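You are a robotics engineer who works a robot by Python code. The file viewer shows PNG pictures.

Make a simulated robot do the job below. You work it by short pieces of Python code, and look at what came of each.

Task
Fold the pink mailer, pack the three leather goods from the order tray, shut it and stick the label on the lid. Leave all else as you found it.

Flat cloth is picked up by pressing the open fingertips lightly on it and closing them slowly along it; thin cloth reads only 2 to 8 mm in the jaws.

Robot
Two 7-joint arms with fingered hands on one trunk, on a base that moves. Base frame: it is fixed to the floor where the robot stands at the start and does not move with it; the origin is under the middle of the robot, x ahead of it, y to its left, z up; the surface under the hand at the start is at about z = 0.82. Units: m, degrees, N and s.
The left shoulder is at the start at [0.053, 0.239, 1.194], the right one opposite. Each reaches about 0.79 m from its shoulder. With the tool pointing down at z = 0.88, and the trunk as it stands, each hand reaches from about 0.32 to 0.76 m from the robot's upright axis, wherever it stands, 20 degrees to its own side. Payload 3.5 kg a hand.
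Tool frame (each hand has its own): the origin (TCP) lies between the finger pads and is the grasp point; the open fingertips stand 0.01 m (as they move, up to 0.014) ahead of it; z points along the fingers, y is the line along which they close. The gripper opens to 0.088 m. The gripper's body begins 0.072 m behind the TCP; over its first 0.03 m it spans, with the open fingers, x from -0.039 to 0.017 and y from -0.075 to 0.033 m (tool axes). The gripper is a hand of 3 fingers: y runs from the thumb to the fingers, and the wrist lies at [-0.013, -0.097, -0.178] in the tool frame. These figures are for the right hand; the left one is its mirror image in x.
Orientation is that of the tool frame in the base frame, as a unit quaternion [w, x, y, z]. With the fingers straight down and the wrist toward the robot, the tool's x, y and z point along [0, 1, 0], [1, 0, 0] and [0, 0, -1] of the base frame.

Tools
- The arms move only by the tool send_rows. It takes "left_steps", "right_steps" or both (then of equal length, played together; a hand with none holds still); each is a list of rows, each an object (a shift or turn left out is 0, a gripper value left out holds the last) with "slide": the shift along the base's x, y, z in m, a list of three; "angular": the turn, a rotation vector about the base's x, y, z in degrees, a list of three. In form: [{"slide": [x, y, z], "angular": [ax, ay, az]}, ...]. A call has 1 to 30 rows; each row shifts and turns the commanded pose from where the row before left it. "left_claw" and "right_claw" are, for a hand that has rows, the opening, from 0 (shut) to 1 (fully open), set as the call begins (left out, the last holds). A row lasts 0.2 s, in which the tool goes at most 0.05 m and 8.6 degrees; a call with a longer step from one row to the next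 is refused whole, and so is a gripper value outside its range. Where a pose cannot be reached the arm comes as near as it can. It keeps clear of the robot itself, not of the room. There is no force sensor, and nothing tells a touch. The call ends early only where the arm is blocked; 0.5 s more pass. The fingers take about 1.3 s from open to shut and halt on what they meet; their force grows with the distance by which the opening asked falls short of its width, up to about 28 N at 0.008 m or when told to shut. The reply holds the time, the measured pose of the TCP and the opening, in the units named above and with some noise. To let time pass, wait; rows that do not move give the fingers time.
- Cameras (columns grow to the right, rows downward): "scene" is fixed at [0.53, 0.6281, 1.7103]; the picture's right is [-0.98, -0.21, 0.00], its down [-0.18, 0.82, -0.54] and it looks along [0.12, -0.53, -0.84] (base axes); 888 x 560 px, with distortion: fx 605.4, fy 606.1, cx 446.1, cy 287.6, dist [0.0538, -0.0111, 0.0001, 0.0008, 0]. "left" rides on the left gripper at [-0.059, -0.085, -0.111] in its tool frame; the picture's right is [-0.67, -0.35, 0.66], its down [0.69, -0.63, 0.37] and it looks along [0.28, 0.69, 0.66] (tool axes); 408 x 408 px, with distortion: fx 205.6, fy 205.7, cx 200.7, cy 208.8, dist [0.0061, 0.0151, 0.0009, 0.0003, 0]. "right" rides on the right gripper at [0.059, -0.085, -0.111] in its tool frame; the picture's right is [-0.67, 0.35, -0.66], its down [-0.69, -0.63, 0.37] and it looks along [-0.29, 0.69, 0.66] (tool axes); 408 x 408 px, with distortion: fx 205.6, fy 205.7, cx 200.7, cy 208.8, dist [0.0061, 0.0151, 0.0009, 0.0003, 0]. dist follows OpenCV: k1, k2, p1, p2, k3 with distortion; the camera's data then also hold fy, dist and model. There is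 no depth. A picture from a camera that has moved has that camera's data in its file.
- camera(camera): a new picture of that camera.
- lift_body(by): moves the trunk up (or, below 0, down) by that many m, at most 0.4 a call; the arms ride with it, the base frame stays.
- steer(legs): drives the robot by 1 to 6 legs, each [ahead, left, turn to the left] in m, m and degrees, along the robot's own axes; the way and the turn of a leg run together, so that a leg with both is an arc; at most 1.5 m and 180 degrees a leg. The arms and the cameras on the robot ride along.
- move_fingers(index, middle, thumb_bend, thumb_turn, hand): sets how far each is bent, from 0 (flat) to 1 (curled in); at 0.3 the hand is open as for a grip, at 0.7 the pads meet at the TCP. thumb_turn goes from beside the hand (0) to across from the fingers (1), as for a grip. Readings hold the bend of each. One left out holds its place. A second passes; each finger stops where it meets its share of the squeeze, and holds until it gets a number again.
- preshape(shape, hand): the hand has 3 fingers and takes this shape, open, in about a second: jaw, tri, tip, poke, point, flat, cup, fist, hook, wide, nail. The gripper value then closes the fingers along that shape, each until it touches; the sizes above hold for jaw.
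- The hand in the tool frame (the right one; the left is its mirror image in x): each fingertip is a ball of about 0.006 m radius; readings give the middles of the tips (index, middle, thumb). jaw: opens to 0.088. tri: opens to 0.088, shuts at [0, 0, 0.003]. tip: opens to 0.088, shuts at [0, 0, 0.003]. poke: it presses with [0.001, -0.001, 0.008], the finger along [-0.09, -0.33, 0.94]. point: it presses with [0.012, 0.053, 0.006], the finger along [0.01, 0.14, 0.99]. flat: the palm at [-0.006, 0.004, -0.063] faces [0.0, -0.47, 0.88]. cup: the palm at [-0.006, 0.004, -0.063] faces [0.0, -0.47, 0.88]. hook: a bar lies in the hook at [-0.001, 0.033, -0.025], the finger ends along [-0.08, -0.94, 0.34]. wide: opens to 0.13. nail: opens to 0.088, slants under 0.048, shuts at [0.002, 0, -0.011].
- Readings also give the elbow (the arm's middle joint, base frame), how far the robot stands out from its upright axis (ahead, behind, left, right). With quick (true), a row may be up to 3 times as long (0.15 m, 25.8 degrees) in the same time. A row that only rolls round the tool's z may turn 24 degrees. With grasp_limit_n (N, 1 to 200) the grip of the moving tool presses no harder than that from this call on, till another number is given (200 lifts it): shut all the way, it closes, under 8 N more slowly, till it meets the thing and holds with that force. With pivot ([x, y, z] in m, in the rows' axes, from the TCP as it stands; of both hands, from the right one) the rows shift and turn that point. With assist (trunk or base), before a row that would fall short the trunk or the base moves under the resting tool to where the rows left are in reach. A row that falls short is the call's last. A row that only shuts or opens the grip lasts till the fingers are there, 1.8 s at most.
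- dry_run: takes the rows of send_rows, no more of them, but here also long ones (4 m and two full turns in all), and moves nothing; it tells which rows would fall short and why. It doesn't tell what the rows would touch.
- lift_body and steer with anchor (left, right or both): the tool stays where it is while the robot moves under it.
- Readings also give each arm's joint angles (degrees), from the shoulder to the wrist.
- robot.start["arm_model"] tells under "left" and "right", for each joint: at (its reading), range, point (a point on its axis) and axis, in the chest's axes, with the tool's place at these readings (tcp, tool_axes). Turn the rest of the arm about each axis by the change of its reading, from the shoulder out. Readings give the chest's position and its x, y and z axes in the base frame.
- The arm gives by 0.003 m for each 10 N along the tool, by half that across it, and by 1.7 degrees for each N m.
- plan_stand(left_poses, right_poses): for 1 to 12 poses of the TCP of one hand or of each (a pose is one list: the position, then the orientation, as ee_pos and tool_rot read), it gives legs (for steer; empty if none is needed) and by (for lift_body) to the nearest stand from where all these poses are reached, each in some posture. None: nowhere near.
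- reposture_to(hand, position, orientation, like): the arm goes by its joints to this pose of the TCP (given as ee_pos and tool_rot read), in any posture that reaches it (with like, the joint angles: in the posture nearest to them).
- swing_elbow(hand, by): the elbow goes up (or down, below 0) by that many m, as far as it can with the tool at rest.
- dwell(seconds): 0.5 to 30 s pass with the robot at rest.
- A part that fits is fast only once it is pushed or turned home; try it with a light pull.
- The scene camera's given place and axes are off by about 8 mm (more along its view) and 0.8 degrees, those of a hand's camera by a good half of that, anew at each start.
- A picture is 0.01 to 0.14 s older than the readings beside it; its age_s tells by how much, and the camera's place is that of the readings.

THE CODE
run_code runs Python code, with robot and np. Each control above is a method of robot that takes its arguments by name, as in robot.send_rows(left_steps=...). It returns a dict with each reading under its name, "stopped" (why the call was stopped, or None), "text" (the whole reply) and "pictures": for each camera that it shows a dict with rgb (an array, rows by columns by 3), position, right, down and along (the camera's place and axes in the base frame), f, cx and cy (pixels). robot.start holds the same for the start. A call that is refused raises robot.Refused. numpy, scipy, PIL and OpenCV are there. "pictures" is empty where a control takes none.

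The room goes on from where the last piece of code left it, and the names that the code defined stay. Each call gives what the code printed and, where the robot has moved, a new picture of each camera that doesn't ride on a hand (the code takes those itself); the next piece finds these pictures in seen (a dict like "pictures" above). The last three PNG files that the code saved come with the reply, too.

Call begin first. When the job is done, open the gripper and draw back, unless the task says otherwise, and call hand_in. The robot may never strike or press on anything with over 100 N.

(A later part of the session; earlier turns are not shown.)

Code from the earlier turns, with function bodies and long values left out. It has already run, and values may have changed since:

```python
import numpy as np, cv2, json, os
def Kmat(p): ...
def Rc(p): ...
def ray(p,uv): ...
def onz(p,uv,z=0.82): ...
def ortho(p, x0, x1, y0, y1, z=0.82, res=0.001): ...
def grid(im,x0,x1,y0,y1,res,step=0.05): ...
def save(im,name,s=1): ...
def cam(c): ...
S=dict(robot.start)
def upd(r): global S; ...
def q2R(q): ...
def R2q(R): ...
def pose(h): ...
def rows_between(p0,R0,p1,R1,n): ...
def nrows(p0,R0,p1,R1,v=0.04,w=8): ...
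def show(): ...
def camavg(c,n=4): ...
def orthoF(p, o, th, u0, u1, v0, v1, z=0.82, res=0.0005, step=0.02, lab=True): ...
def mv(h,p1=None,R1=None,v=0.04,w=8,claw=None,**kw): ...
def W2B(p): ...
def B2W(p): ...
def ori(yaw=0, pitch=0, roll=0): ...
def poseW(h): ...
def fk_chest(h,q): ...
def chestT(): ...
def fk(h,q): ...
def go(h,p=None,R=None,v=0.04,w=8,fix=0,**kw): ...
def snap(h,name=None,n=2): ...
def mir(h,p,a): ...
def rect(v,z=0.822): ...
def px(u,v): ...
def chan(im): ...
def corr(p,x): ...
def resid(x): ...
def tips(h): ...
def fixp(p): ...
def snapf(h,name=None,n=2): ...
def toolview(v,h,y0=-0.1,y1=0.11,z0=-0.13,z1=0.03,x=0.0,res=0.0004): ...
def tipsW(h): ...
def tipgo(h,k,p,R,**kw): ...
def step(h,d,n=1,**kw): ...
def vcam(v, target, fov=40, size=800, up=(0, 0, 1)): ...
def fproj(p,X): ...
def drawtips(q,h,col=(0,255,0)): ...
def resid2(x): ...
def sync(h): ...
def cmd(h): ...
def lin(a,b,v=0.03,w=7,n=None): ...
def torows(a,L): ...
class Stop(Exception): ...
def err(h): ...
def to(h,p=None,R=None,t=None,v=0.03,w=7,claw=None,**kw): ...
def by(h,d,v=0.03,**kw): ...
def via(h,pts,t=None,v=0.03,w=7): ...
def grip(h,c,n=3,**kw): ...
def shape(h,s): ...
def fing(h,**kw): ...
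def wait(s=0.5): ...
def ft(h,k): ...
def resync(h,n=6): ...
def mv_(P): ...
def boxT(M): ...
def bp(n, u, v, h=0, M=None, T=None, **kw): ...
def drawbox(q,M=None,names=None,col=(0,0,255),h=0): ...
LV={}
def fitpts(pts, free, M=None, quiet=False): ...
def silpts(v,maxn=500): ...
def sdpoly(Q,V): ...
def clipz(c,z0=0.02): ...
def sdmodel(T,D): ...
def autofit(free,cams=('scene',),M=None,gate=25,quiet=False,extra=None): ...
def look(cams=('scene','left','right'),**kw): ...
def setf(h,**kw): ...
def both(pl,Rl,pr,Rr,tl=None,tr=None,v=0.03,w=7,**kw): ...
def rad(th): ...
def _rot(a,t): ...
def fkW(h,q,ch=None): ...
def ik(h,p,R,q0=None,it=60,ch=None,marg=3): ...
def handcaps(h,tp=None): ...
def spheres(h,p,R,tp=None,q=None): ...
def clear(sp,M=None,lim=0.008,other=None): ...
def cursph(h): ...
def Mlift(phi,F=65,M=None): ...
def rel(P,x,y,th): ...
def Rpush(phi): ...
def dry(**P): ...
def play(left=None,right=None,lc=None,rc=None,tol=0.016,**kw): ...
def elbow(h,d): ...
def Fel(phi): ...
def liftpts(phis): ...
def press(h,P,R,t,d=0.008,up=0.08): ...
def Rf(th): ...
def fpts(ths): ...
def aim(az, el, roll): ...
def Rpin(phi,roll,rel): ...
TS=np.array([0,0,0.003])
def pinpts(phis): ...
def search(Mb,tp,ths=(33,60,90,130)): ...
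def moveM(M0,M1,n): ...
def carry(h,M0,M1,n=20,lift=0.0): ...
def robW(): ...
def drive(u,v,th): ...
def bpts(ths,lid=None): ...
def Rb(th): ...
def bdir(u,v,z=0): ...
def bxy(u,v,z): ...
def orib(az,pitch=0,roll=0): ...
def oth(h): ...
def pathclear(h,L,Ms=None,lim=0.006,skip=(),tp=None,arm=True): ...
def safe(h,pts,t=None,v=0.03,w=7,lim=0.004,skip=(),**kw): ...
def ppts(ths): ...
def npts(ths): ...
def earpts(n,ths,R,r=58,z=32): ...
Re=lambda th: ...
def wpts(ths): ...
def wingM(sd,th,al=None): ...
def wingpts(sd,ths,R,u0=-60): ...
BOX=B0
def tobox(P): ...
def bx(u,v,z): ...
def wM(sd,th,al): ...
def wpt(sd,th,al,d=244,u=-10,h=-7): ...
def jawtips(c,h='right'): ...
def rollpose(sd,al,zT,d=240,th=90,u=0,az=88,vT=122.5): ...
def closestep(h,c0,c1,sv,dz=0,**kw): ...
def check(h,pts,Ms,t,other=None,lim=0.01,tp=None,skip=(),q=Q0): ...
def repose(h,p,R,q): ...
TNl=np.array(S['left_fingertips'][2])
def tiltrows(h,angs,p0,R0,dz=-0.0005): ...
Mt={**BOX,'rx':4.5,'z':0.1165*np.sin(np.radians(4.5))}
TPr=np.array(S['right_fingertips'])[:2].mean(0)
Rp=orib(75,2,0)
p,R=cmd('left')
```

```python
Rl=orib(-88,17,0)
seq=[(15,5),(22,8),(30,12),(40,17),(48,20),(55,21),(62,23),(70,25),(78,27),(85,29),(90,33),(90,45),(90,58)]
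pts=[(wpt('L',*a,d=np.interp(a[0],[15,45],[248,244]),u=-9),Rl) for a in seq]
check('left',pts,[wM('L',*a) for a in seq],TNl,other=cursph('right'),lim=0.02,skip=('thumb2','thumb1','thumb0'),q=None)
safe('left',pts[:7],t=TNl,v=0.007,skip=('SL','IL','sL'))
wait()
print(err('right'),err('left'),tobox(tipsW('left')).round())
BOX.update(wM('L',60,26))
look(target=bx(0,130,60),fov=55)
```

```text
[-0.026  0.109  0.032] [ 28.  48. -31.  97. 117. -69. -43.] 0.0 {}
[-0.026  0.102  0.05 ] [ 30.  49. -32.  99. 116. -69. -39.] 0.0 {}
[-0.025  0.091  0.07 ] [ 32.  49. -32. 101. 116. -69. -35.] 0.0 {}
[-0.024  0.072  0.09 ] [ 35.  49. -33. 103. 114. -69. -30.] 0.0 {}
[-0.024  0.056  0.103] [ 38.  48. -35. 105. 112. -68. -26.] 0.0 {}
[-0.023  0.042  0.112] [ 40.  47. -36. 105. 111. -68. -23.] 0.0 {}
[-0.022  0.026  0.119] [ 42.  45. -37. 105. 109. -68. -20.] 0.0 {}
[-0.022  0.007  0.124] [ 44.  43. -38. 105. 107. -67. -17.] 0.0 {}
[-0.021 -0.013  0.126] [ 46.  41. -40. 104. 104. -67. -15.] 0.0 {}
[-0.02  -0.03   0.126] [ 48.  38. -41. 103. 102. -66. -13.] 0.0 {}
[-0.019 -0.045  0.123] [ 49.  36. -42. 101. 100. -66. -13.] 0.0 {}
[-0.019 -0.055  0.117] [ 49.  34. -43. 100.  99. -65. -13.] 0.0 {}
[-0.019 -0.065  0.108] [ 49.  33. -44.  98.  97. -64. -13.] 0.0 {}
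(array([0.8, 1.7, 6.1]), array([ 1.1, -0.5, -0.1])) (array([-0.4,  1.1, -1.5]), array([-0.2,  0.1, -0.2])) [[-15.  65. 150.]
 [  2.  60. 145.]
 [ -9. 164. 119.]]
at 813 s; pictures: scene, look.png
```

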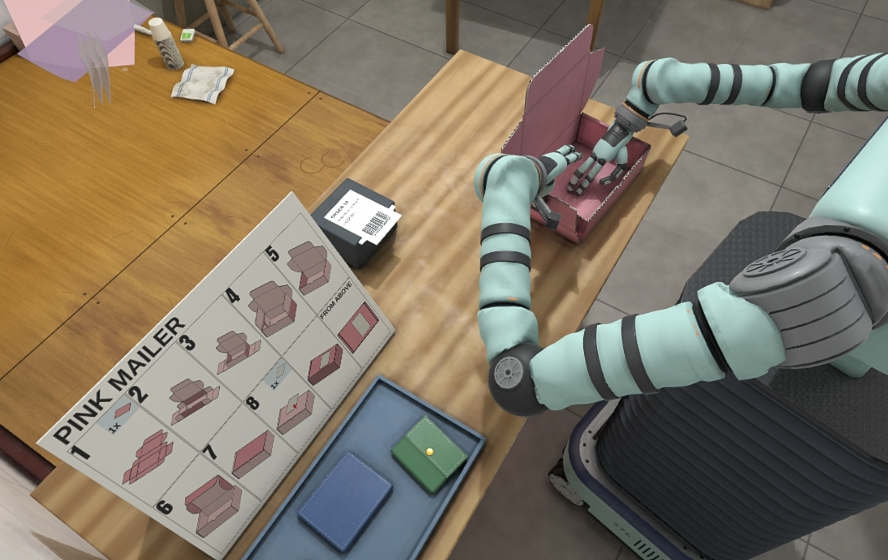

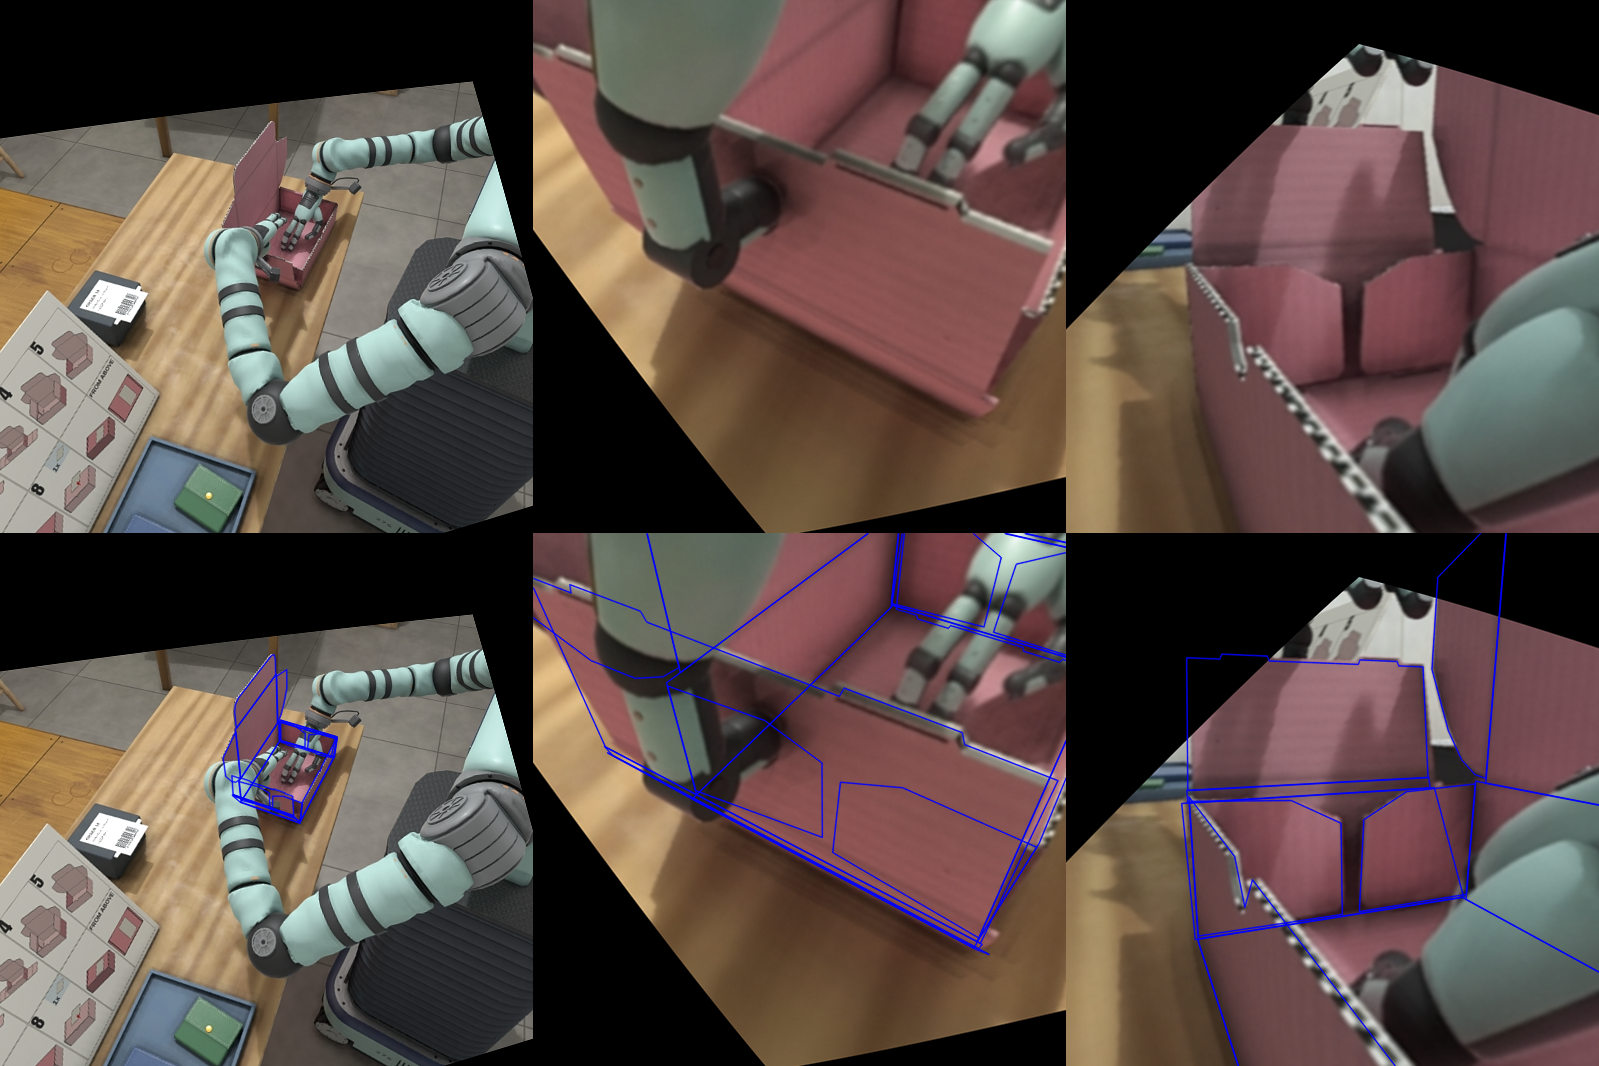

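```python
seq2=[(90,70),(90,80),(90,90)]
p2=[(wpt('L',*a,h=-8,u=-9),Rl) for a in seq2]
check('left',p2,[wM('L',*a) for a in seq2],TNl,other=cursph('right'),lim=0.03,skip=('thumb2','thumb1','thumb0'),q=None)
safe('left',pts[7:]+p2[:1],t=TNl,v=0.008,skip=('SL','IL','sL'),lim=0.01)
wait()
print(err('right'),err('left'),tobox(tipsW('left')).round())
BOX.update(wM('L',89,70))
look(target=bx(0,90,60),fov=55)
```

```text
[-0.018 -0.071  0.099] [ 48.  31. -44.  97.  96. -64. -14.] 0.0 {('middle2', 'otherarm'): 25.6, ('index2', 'otherarm'): 29.0}
[-0.018 -0.075  0.09 ] [ 47.  30. -45.  96.  95. -63. -15.] 0.0 {('middle2', 'otherarm'): 16.4, ('index2', 'otherarm'): 19.0}
[-0.018 -0.078  0.08 ] [ 47.  29. -45.  94.  94. -63. -17.] 0.0 {('middle2', 'otherarm'): 7.7, ('index2', 'otherarm'): 9.4}
(array([1. , 1. , 8.6]), array([ 1.6, -0.8, -0.2])) (array([-0.6,  1.1, -1.1]), array([-0.2,  0. , -0.3])) [[-15. -32. 130.]
 [  2. -37. 125.]
 [ -9.  66.  99.]]
at 818 s; pictures: scene, look.png
```

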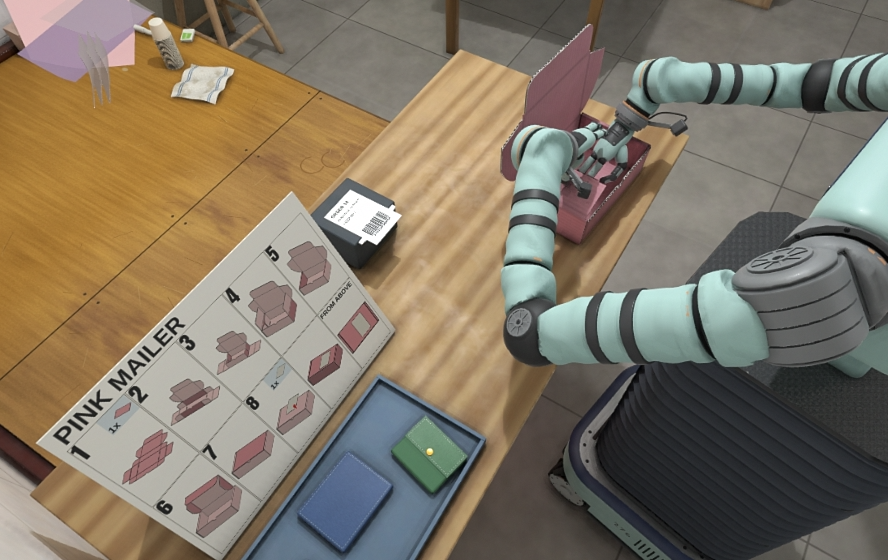

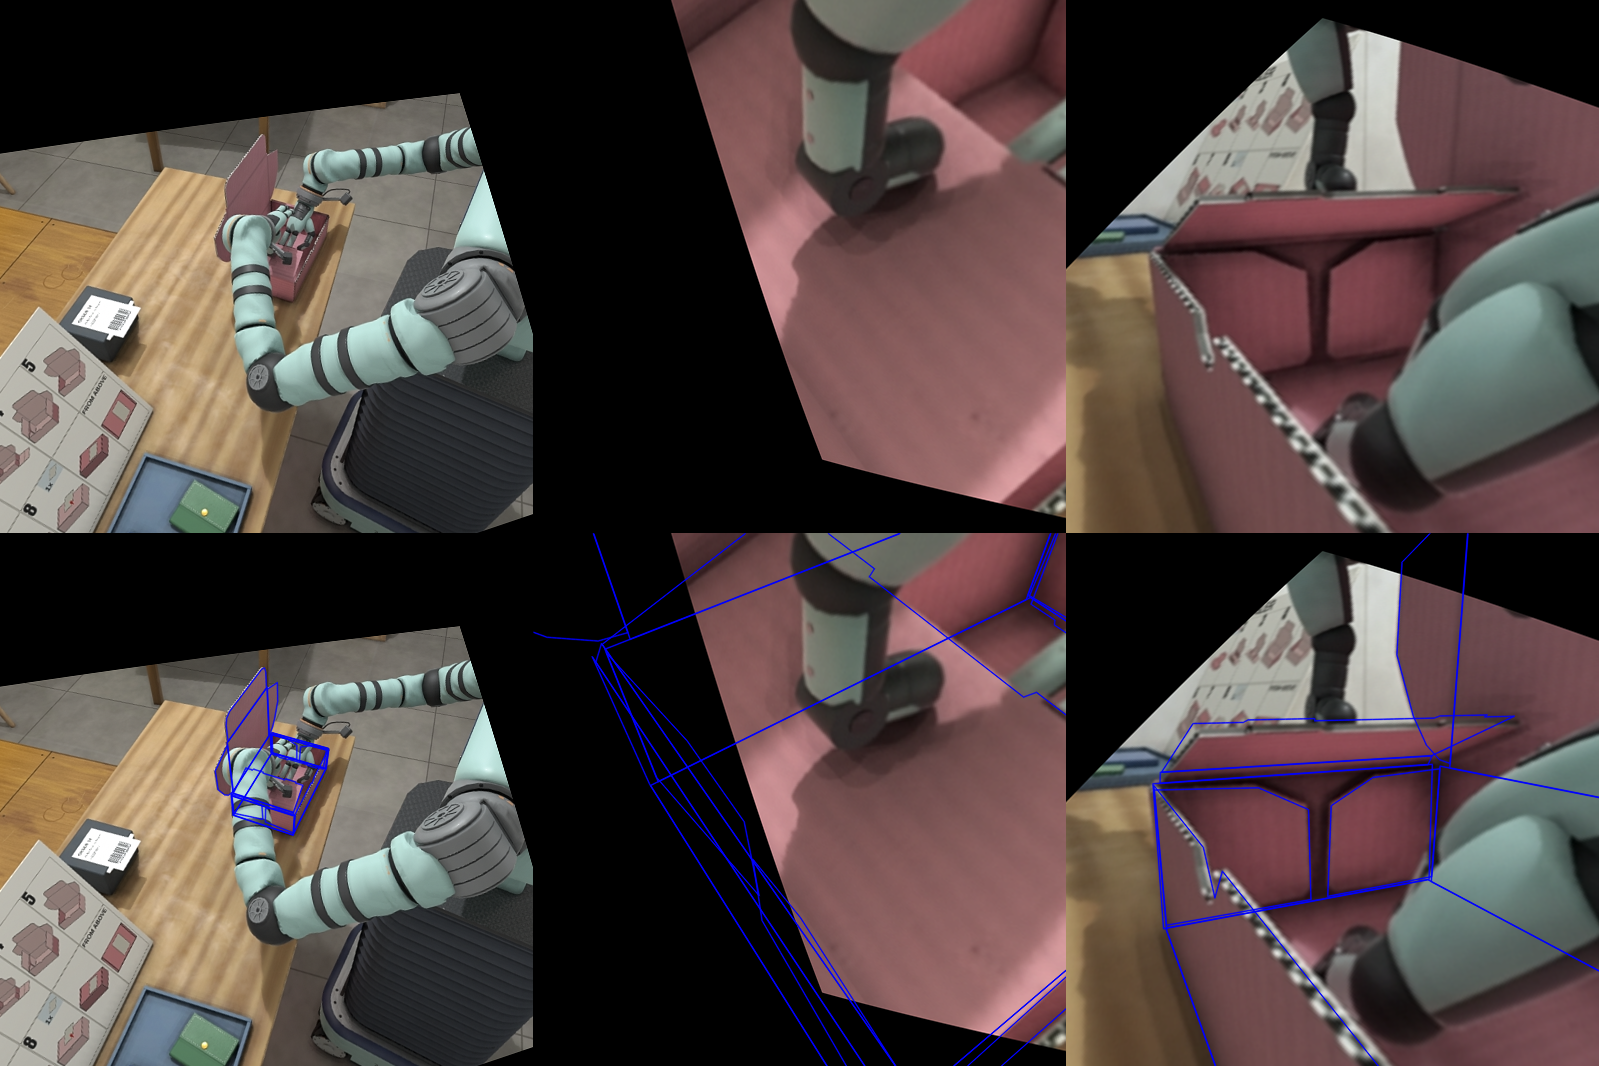

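```python
seq3=[(86,62),(80,54),(74,48),(66,42),(58,36),(50,30),(44,26)]
p3=[(wpt('L',*a,h=-8,u=-9),Rl) for a in seq3]
safe('left',p3,t=TNl,v=0.012,skip=('SL','IL','sL'))
BOX.update(wM('L',62,42))
by('left',[0,0,0.06])
shape('left','jaw'); grip('left',1.0,n=4)
print(S['left_fingertips'],S['left_gripper_width'])
look(target=bx(0,130,70),fov=55)
```

```text
[[-0.0053, 0.0488, 0.0023], [0.0089, 0.05, 0.0033], [0.0001, -0.051, 0.0006]] 0.0837
at 825 s; pictures: scene, look.png
```

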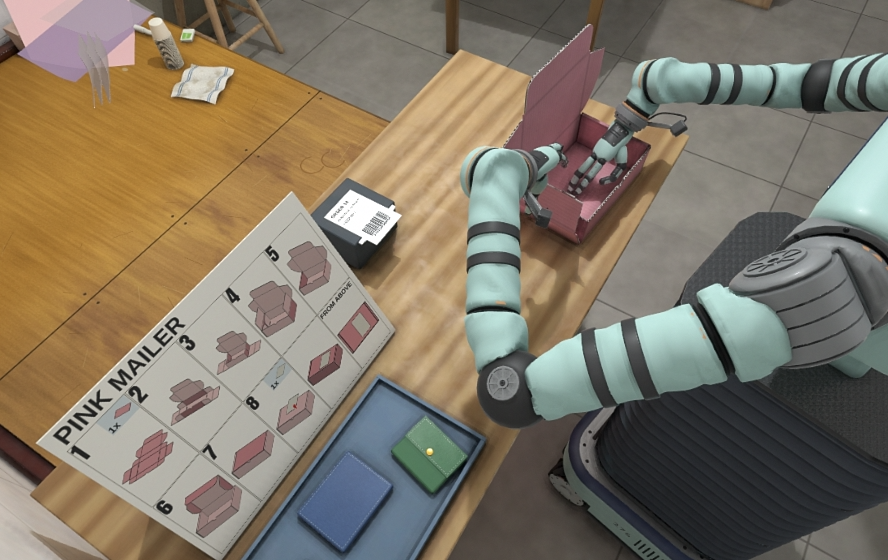

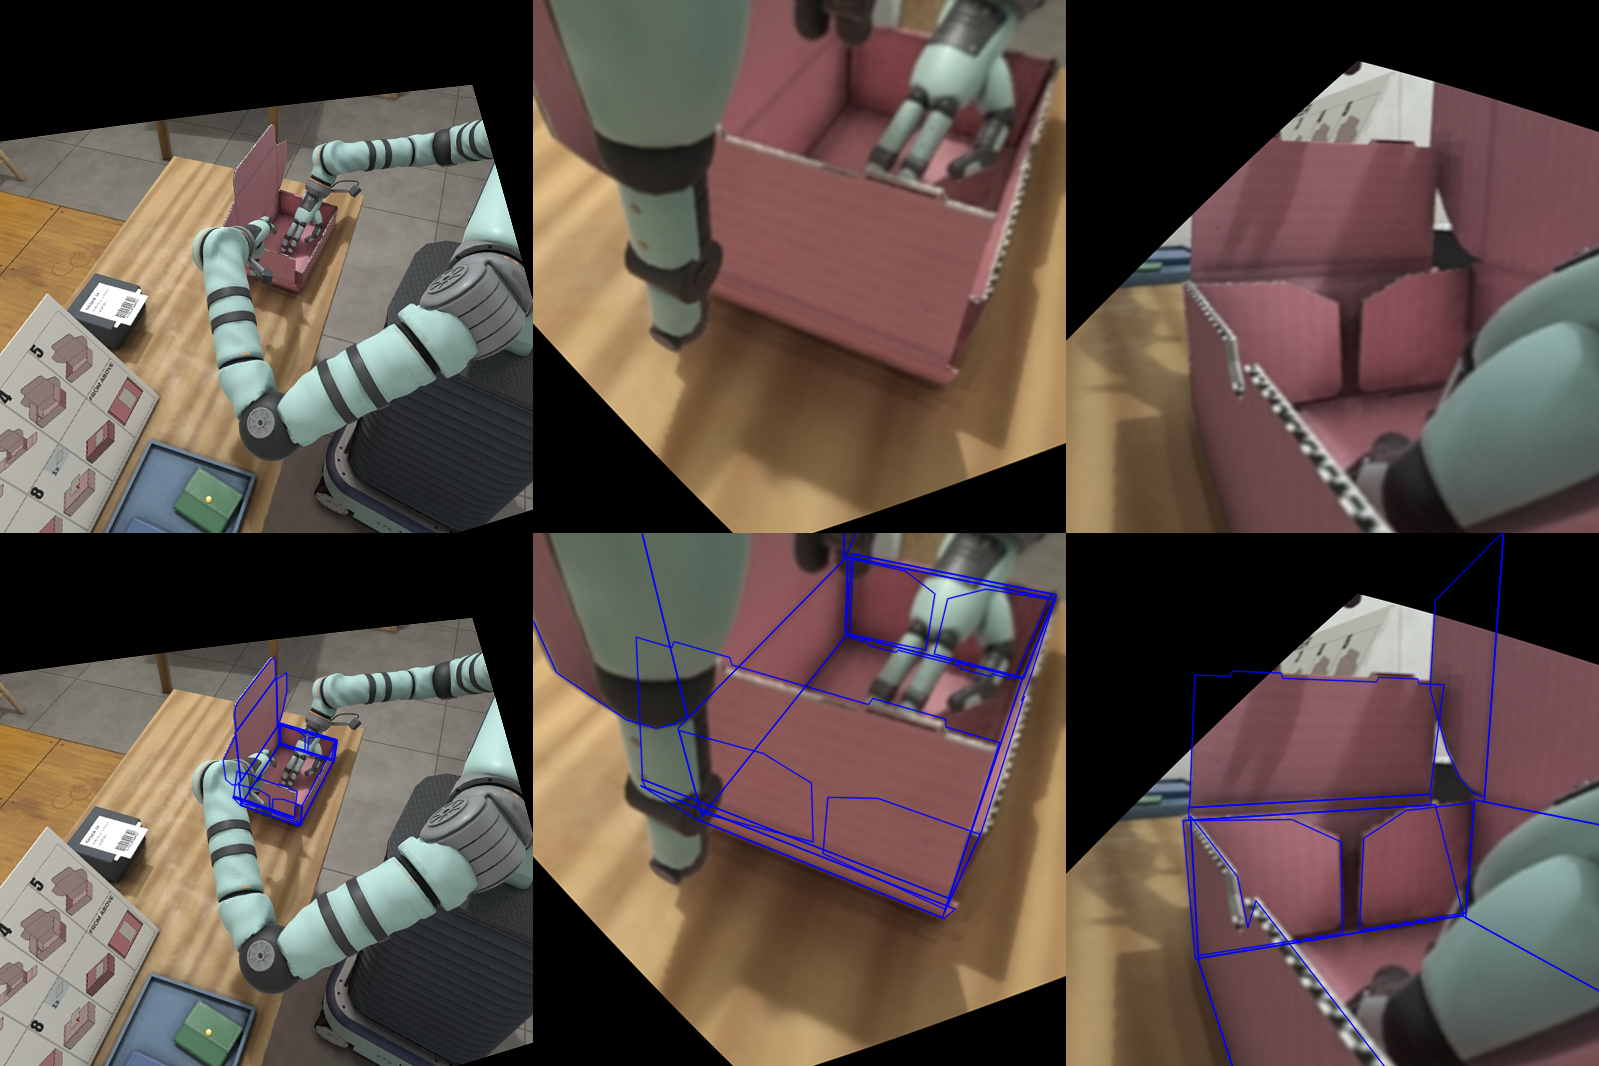

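```python
BOX.update(wM('L',62,39))
cc=0.46
grip('left',cc,n=5); print(S['left_fingertips'])
tp=np.array(S['left_fingertips']); TFl=tp[:2].mean(0); TTl=tp[2]
R=orib(-89,42,0)
P0=wpt('L',62,39,d=224,u=0,h=-28)
sq=[(62,39),(75,50),(85,62),(90,73)]
pp=[(wpt('L',th,al,d=224,u=0),R) for th,al in sq]
check('left',pp,[wM('L',*a) for a in sq],TFl,other=cursph('right'),lim=0.012,q=None)
print(tobox(pp[-1][0]+R.apply(TTl-TFl)))
safe('left',[(P0+bdir(0,0.01,0.05),R),(P0,R)],t=TFl,v=0.025)
safe('left',pp,t=TFl,v=0.007,skip=('SL','IL','sL'))
BOX.update(wM('L',89,74))
print(S['left_gripper_width'],tobox(tipsW('left')).round(),err('left'),err('right'))
safe('left',[(bx(0,122,53),orib(-89,33,0)),(bx(0,122,52),orib(-89,25,0)),(bx(0,122,50),orib(-89,12,0))],t=TTl,v=0.006,w=3,skip=('SL','IL','sL','FL','BL'))
wait()
print(S['left_gripper_width'],tobox(tipsW('left')).round(),err('left'),err('right'))
BOX.update(wM('L',90,118))
look(target=bx(0,100,50),fov=55)
```

```text
[[-0.0057, 0.0258, 0.0023], [0.0088, 0.0259, 0.0024], [-0.0004, -0.0257, 0.0028]]
[-0.018  0.066  0.087] [ 24.  38. -22.  92. 136. -71. -58.] 0.0 {('middle2', 'IL'): 0.1, ('index2', 'IL'): -0.1}
[-0.017  0.035  0.089] [ 26.  36. -24.  93. 132. -68. -56.] 0.0 {('middle2', 'IL'): 0.0, ('index2', 'IL'): -0.0}
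[-0.016  0.011  0.083] [ 28.  33. -26.  92. 128. -65. -56.] 0.0 {('thumb2', 'SL'): 3.8, ('thumb2', 'sL'): 4.4, ('middle2', 'IL'): 0.0, ('thumb2', 'IL'): 9.9, ('index2', 'IL'): -0.0}
[-0.015 -0.002  0.075] [ 28.  31. -27.  90. 127. -65. -57.] 0.0 {('thumb2', 'FL'): 4.6, ('thumb2', 'BL'): 10.0, ('thumb2', 'SL'): -3.4, ('thumb2', 'sL'): 6.5, ('middle2', 'IL'): 0.0, ('index2', 'IL'): -0.0}
[ -2.613  119.1341  56.0317]
0.0412 [[ -8.  82.  90.]
 [  7.  81.  89.]
 [ -3. 120.  54.]] (array([-1.1,  0.7, -0.6]), array([ 0. , -0.2, -0.2])) (array([2.1, 1.6, 8.6]), array([ 1.4, -0.7, -0.2]))
0.0405 [[ -6.  72.  60.]
 [  8.  71.  60.]
 [ -1. 123.  48.]] (array([-1.8,  0.2, -1.2]), array([ 0.1,  0. , -0.3])) (array([1. , 0.6, 6.4]), array([ 1.5, -0.8, -0.2]))
at 836 s; pictures: scene, look.png
```

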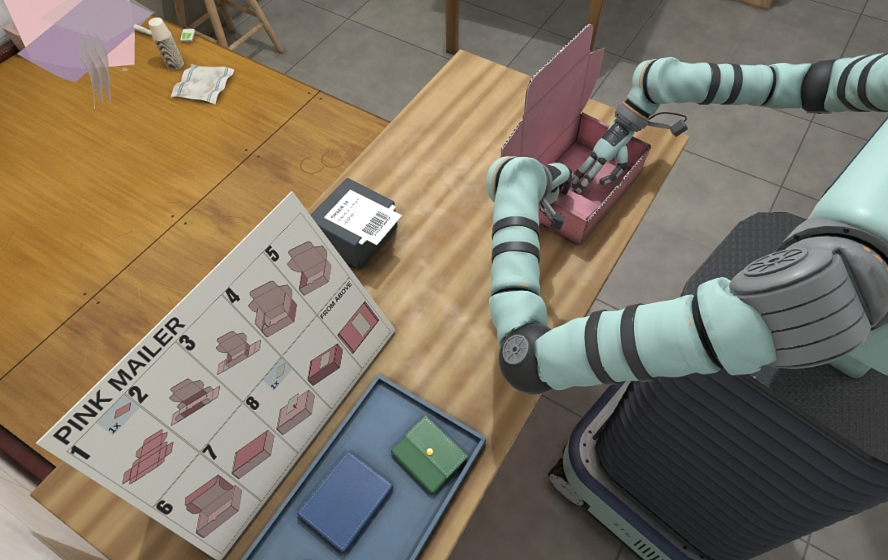

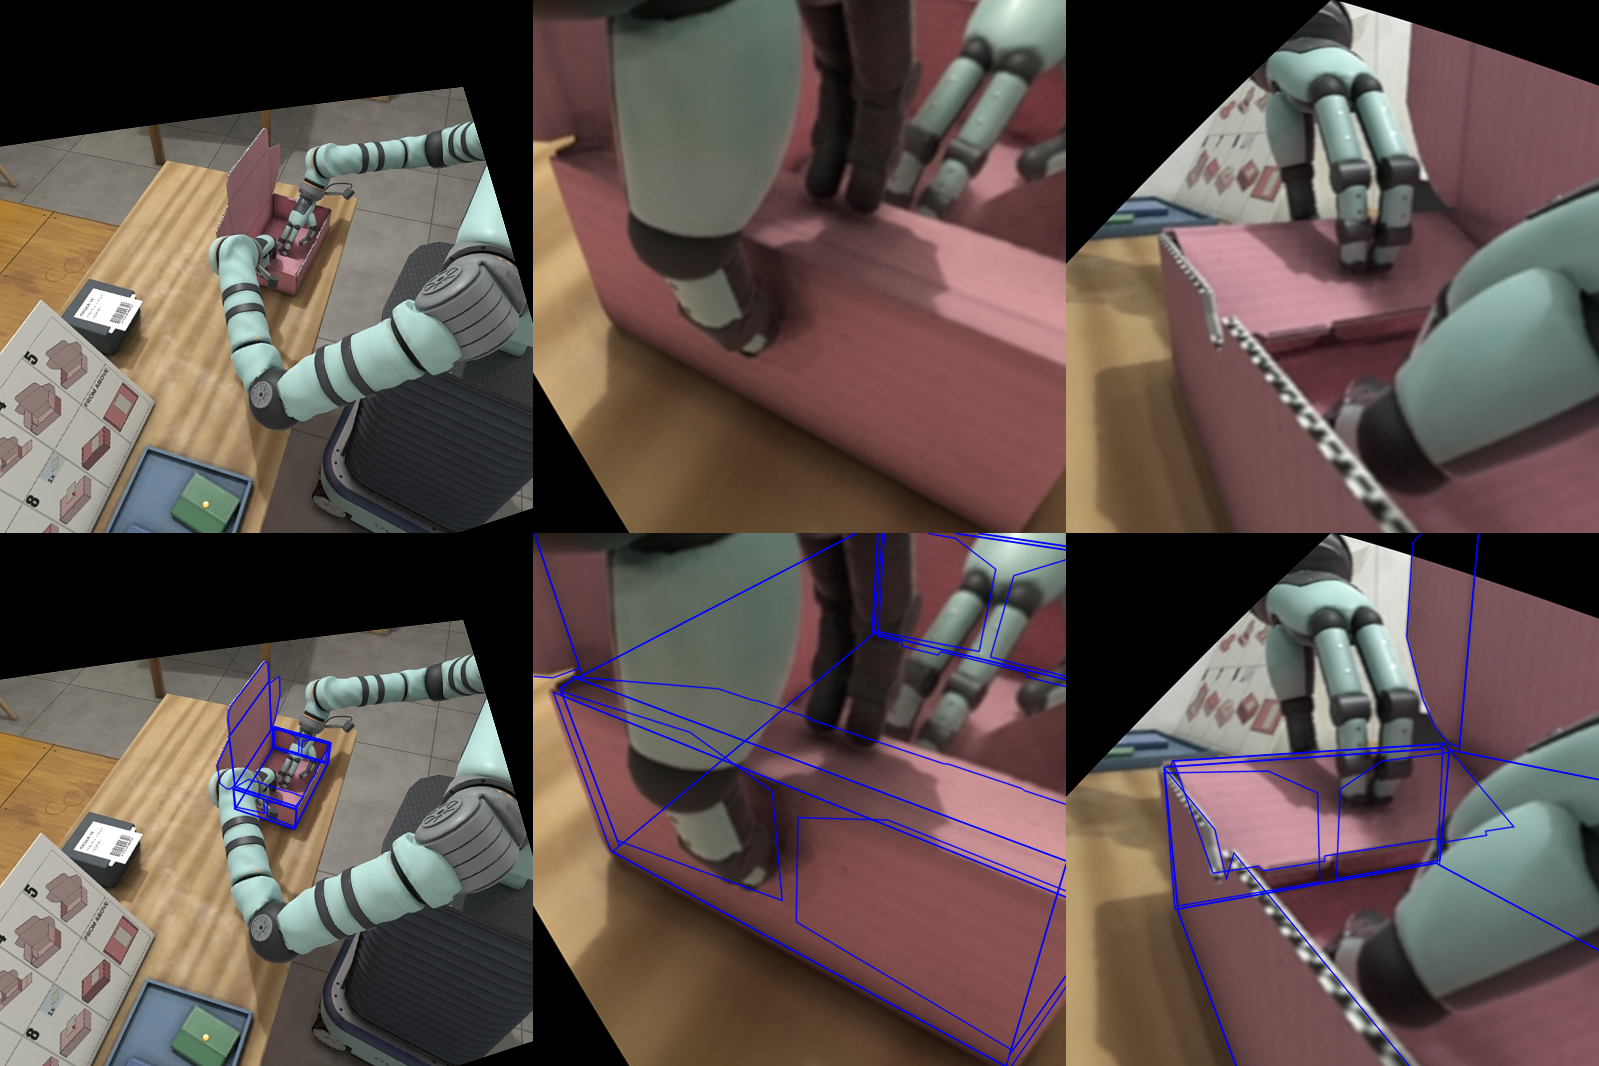

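```python
safe('left',[(bx(0,121.5,48),orib(-89,0,0)),(bx(0,121.5,30),orib(-89,-2,0))],t=TTl,v=0.005,w=3,skip=('SL','IL','sL','FL','BL'))
print(S['left_gripper_width'],tobox(tipsW('left')).round(),err('left'))
closestep('left',0.46,0.33,1,-0.002)
closestep('left',0.33,0.21,1,-0.002)
closestep('left',0.21,0.10,1,-0.002)
grip('left',0.0,n=4)
print(S['left_gripper_width'],tobox(tipsW('left')).round().tolist())
BOX.update(wM('L',90,180)); BOX.update(FL=90,BL=90)
grip('left',0.45,n=4); wait(1)
look(target=bx(0,100,30),fov=50)
```

```text
0.0405 [[ -6.  71.  27.]
 [  9.  71.  24.]
 [ -1. 123.  27.]] (array([-1.2,  0.6, -1.9]), array([ 0. , -0. , -0.2]))
0.33 0.0333 [[-5.0, 77.0, 25.0], [9.0, 77.0, 25.0], [-0.0, 120.0, 27.0]] [0.55, 0.54, 0.57, 1.0] [-1.  -1.3 -1.1]
0.21 0.0208 [[-6.0, 89.0, 23.0], [9.0, 88.0, 22.0], [0.0, 121.0, 25.0]] [0.61, 0.6, 0.61, 1.0] [-0.8 -0.5 -1.7]
0.1 0.0128 [[-2.0, 103.0, 25.0], [8.0, 101.0, 25.0], [-1.0, 118.0, 26.0]] [0.7, 0.69, 0.65, 1.0] [-1.9 -0.   0.1]
0.0114 [[-6.0, 104.0, 23.0], [8.0, 103.0, 25.0], [-2.0, 119.0, 24.0]]
at 848 s; pictures: scene, look.png
```

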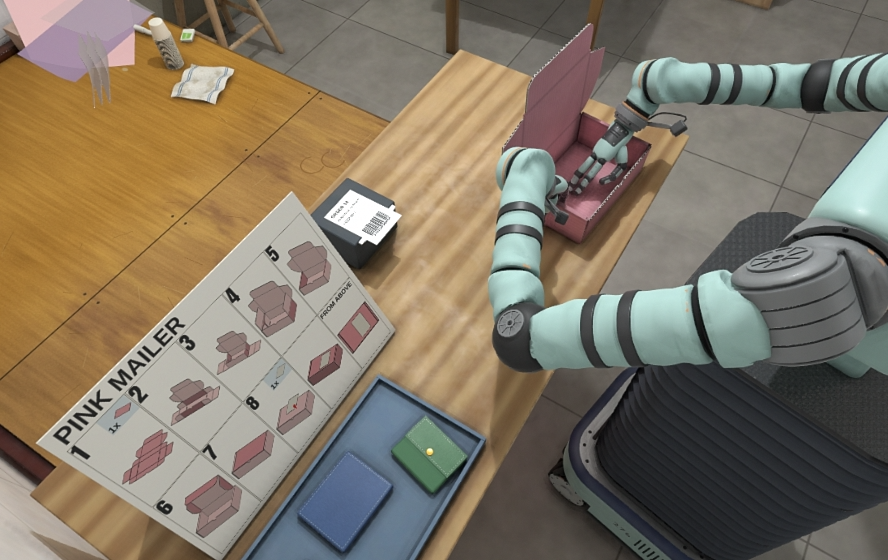

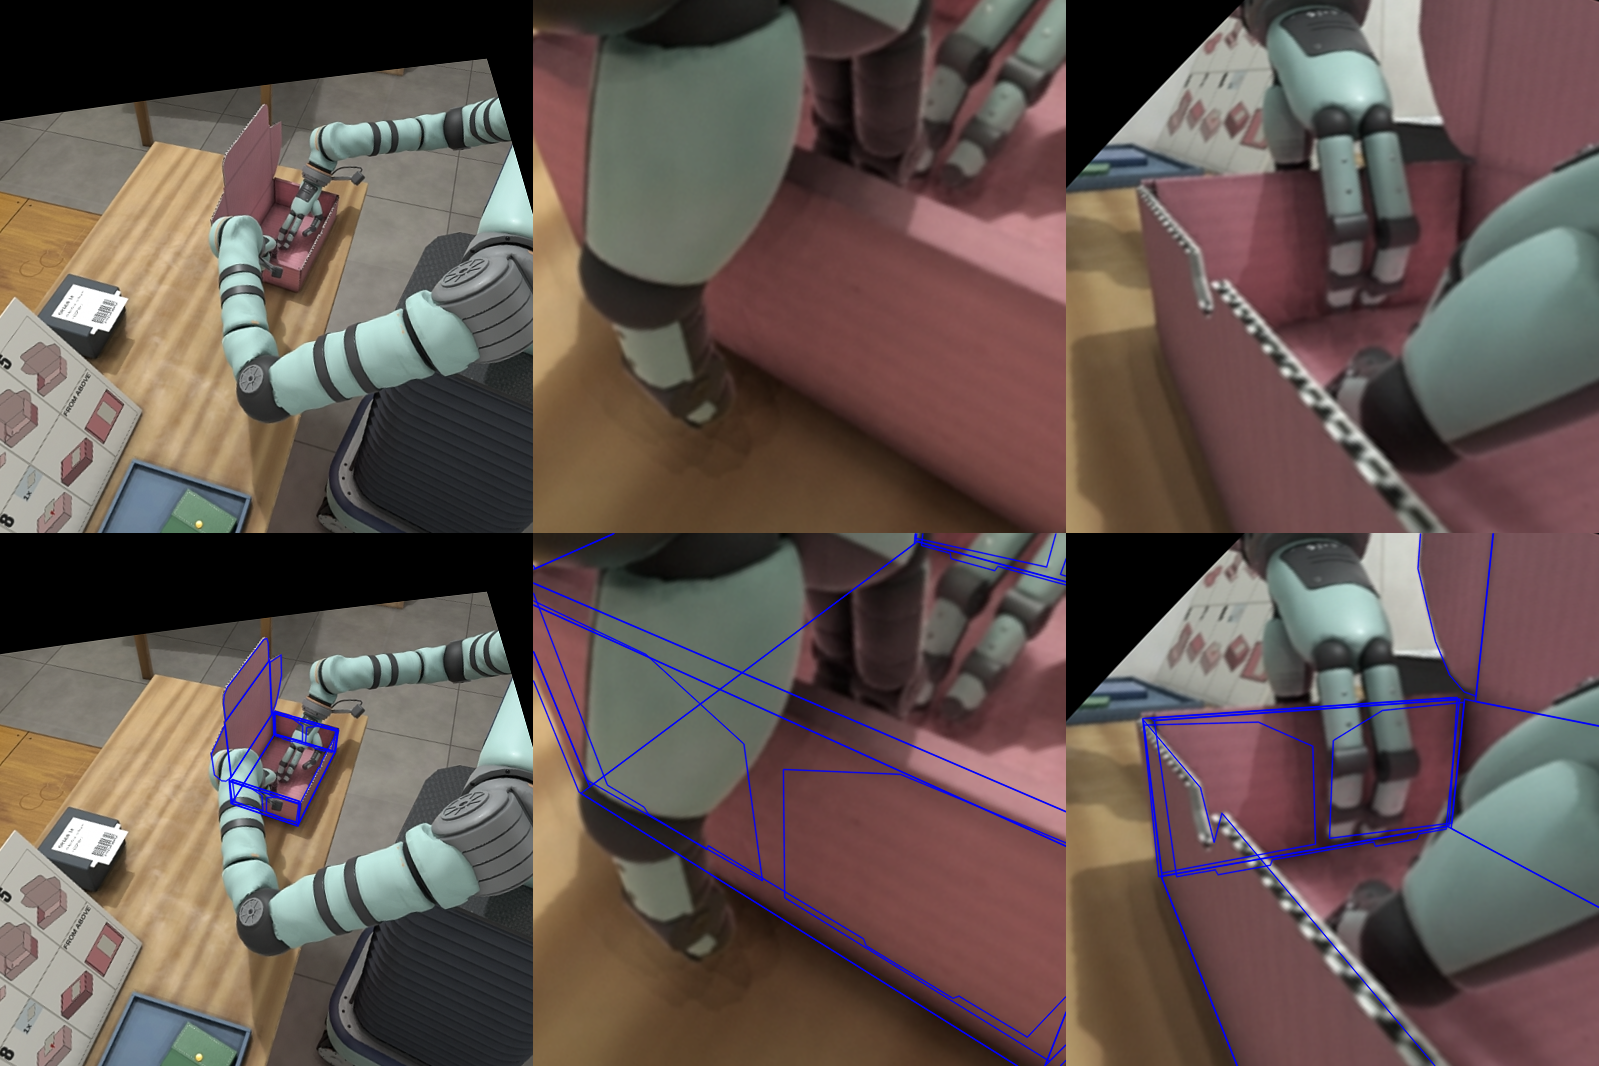

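```python
by('left',[0,0,0.10]); 
by('right',[0,0,0.012],v=0.006); by('right',[0,0,0.11])
safe('right',[(bx(-25,-110,130),orib(80,0,0))],t=TPr)
safe('left',[(bx(-25,150,130),orib(-80,0,0))],t=TS)
look(target=bx(0,0,30),fov=60)
BOX.update(autofit(['u','v','yaw','B']))
a=vcam(LV['left'],bx(0,-109,10),fov=36,size=780)['rgb']; b=vcam(LV['right'],bx(0,109,10),fov=36,size=780)['rgb']
save(np.hstack([a,b]),'walls.png')
```

```text
{'u': -0.0087, 'v': -0.1073, 'yaw': 2.3, 'B': 87.7} sig [0.8 0.4 0.1 0.2] n 267 med 0.27 in2mm 0.97
at 855 s; pictures: scene, look.png, walls.png
```

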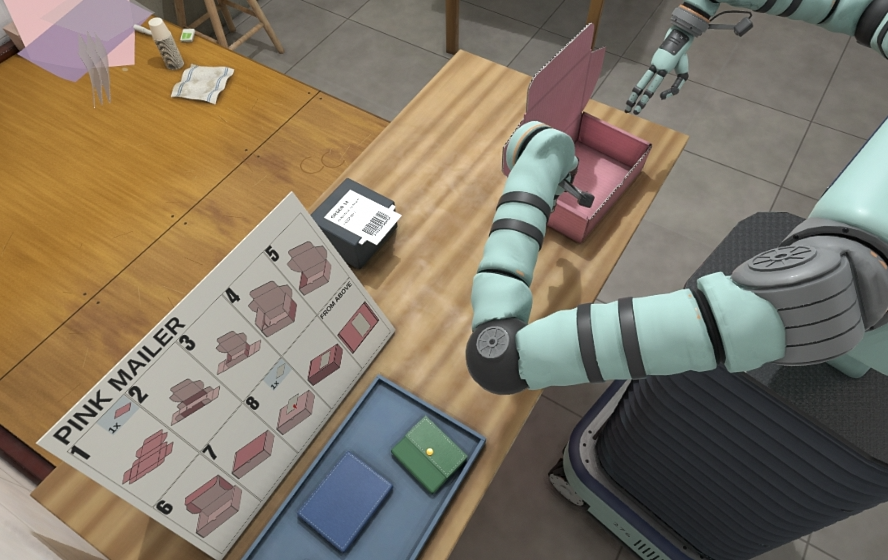

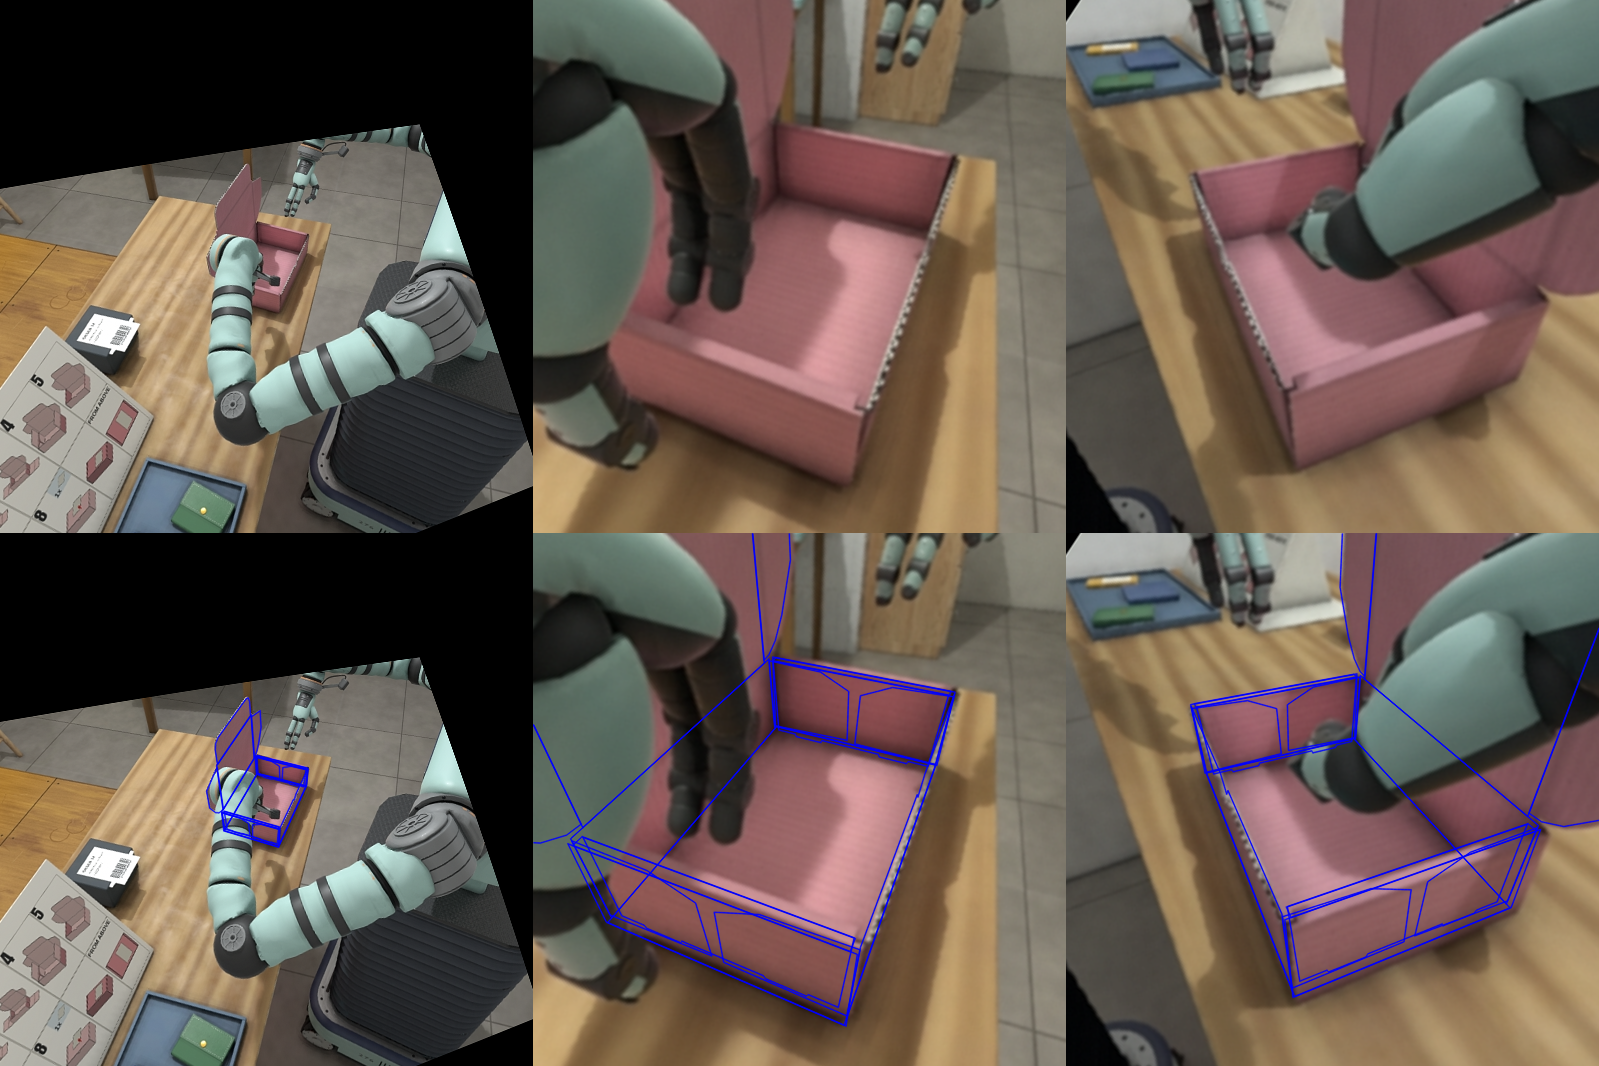

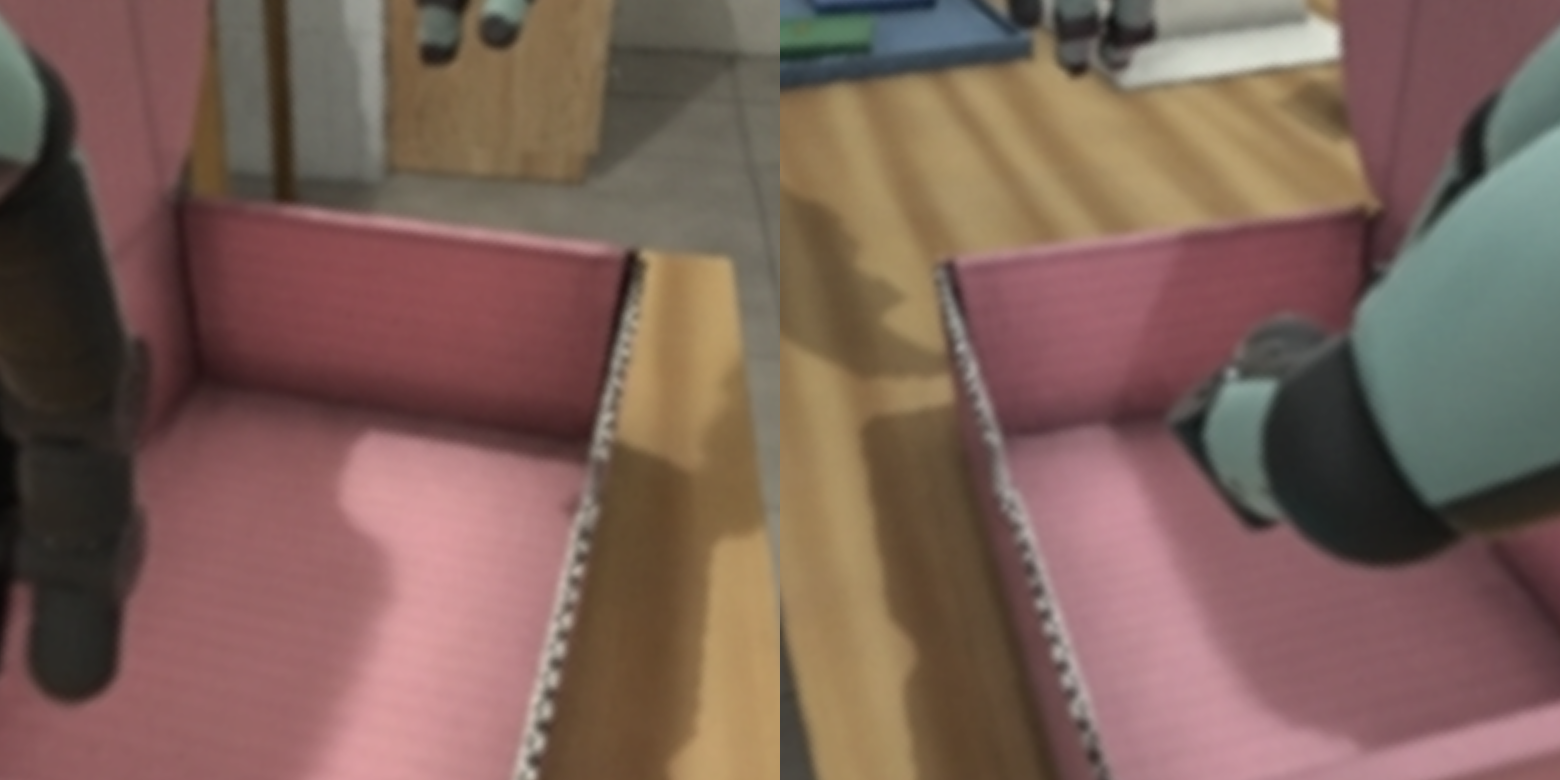

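```python
shape('right','jaw')
safe('right',[(np.array([-0.05,-0.25,0.17]),ori(55,15,0))],t=TS)
safe('left',[(np.array([-0.05,0.10,0.17]),ori(-50,15,0))],t=TS)
print(S['left_joint angles'],S['right_joint angles'],robW())
drive(-0.56,0.30,7.6)
print(S['text'])
look(target=np.array([-0.1,0.5,0.0]),fov=80)
```

```text
[31.4, 64.6, -28.3, 134.8, 75.0, -63.1, 36.2] [22.6, 65.3, -14.0, 123.0, 103.0, -63.9, 0.5] [-0.4657 -0.0253 -2.7   ]
drive stopped in leg 2: the robot was blocked (the scanner: something stands in an arm's way); the commanded pose is now the measured one [-0.5572  0.2949 -2.8   ]
left offset [-0.9875  0.0897  0.175 ] [0.68   0.4711 0.6139] [0. 0. 0.]
right offset [ 0.5662 -0.2046 -0.05  ] [0.9921 0.5033 0.477 ] [0.0549 0.1033 0.095 ]
time: 883.4
left_ee_pos: [0.5918, 0.3077, 0.9927]
left_tool_rot: [0.128, 0.987, 0.098, 0.013]
left_gripper_width: 0.0388
left_shape: jaw
left_bend: [0.52, 0.52, 0.53, 1.0]
left_fingertips: [[-0.0048, 0.0254, 0.003], [0.0099, 0.0242, 0.0034], [0.0002, -0.0275, 0.0031]]
left_joint angles: [31.2, 65.2, -28.1, 134.9, 75.3, -62.7, 35.9]
left_elbow: [0.5679, 0.7281, 1.0827]
right_ee_pos: [0.4246, -0.0015, 0.9919]
right_tool_rot: [0.071, 0.52, 0.844, 0.112]
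right_gripper_width: 0.0803
right_shape: jaw
right_bend: [0.3, 0.3, 0.35, 0.97]
right_fingertips: [[0.0051, 0.0508, 0.0013], [-0.0104, 0.0501, 0.0042], [-0.0008, -0.0504, 0.0006]]
right_joint angles: [22.6, 65.3, -14.2, 123.1, 102.8, -63.7, 0.5]
right_elbow: [0.0286, -0.1071, 1.0763]
trunk travel left (down, up): [-0.268, 0.186]
robot x, y, heading: [0.1668, 0.3935, -31.3]
stands out: [0.472, 0.262, 0.566, 0.58]
chest position: [0.1669, 0.394, 1.1921]
chest axes: [[0.8509, -0.5167, -0.0952], [0.519, 0.8548, 0.0002], [0.0813, -0.0496, 0.9955]]
at 889 s; pictures: scene, look.png
```

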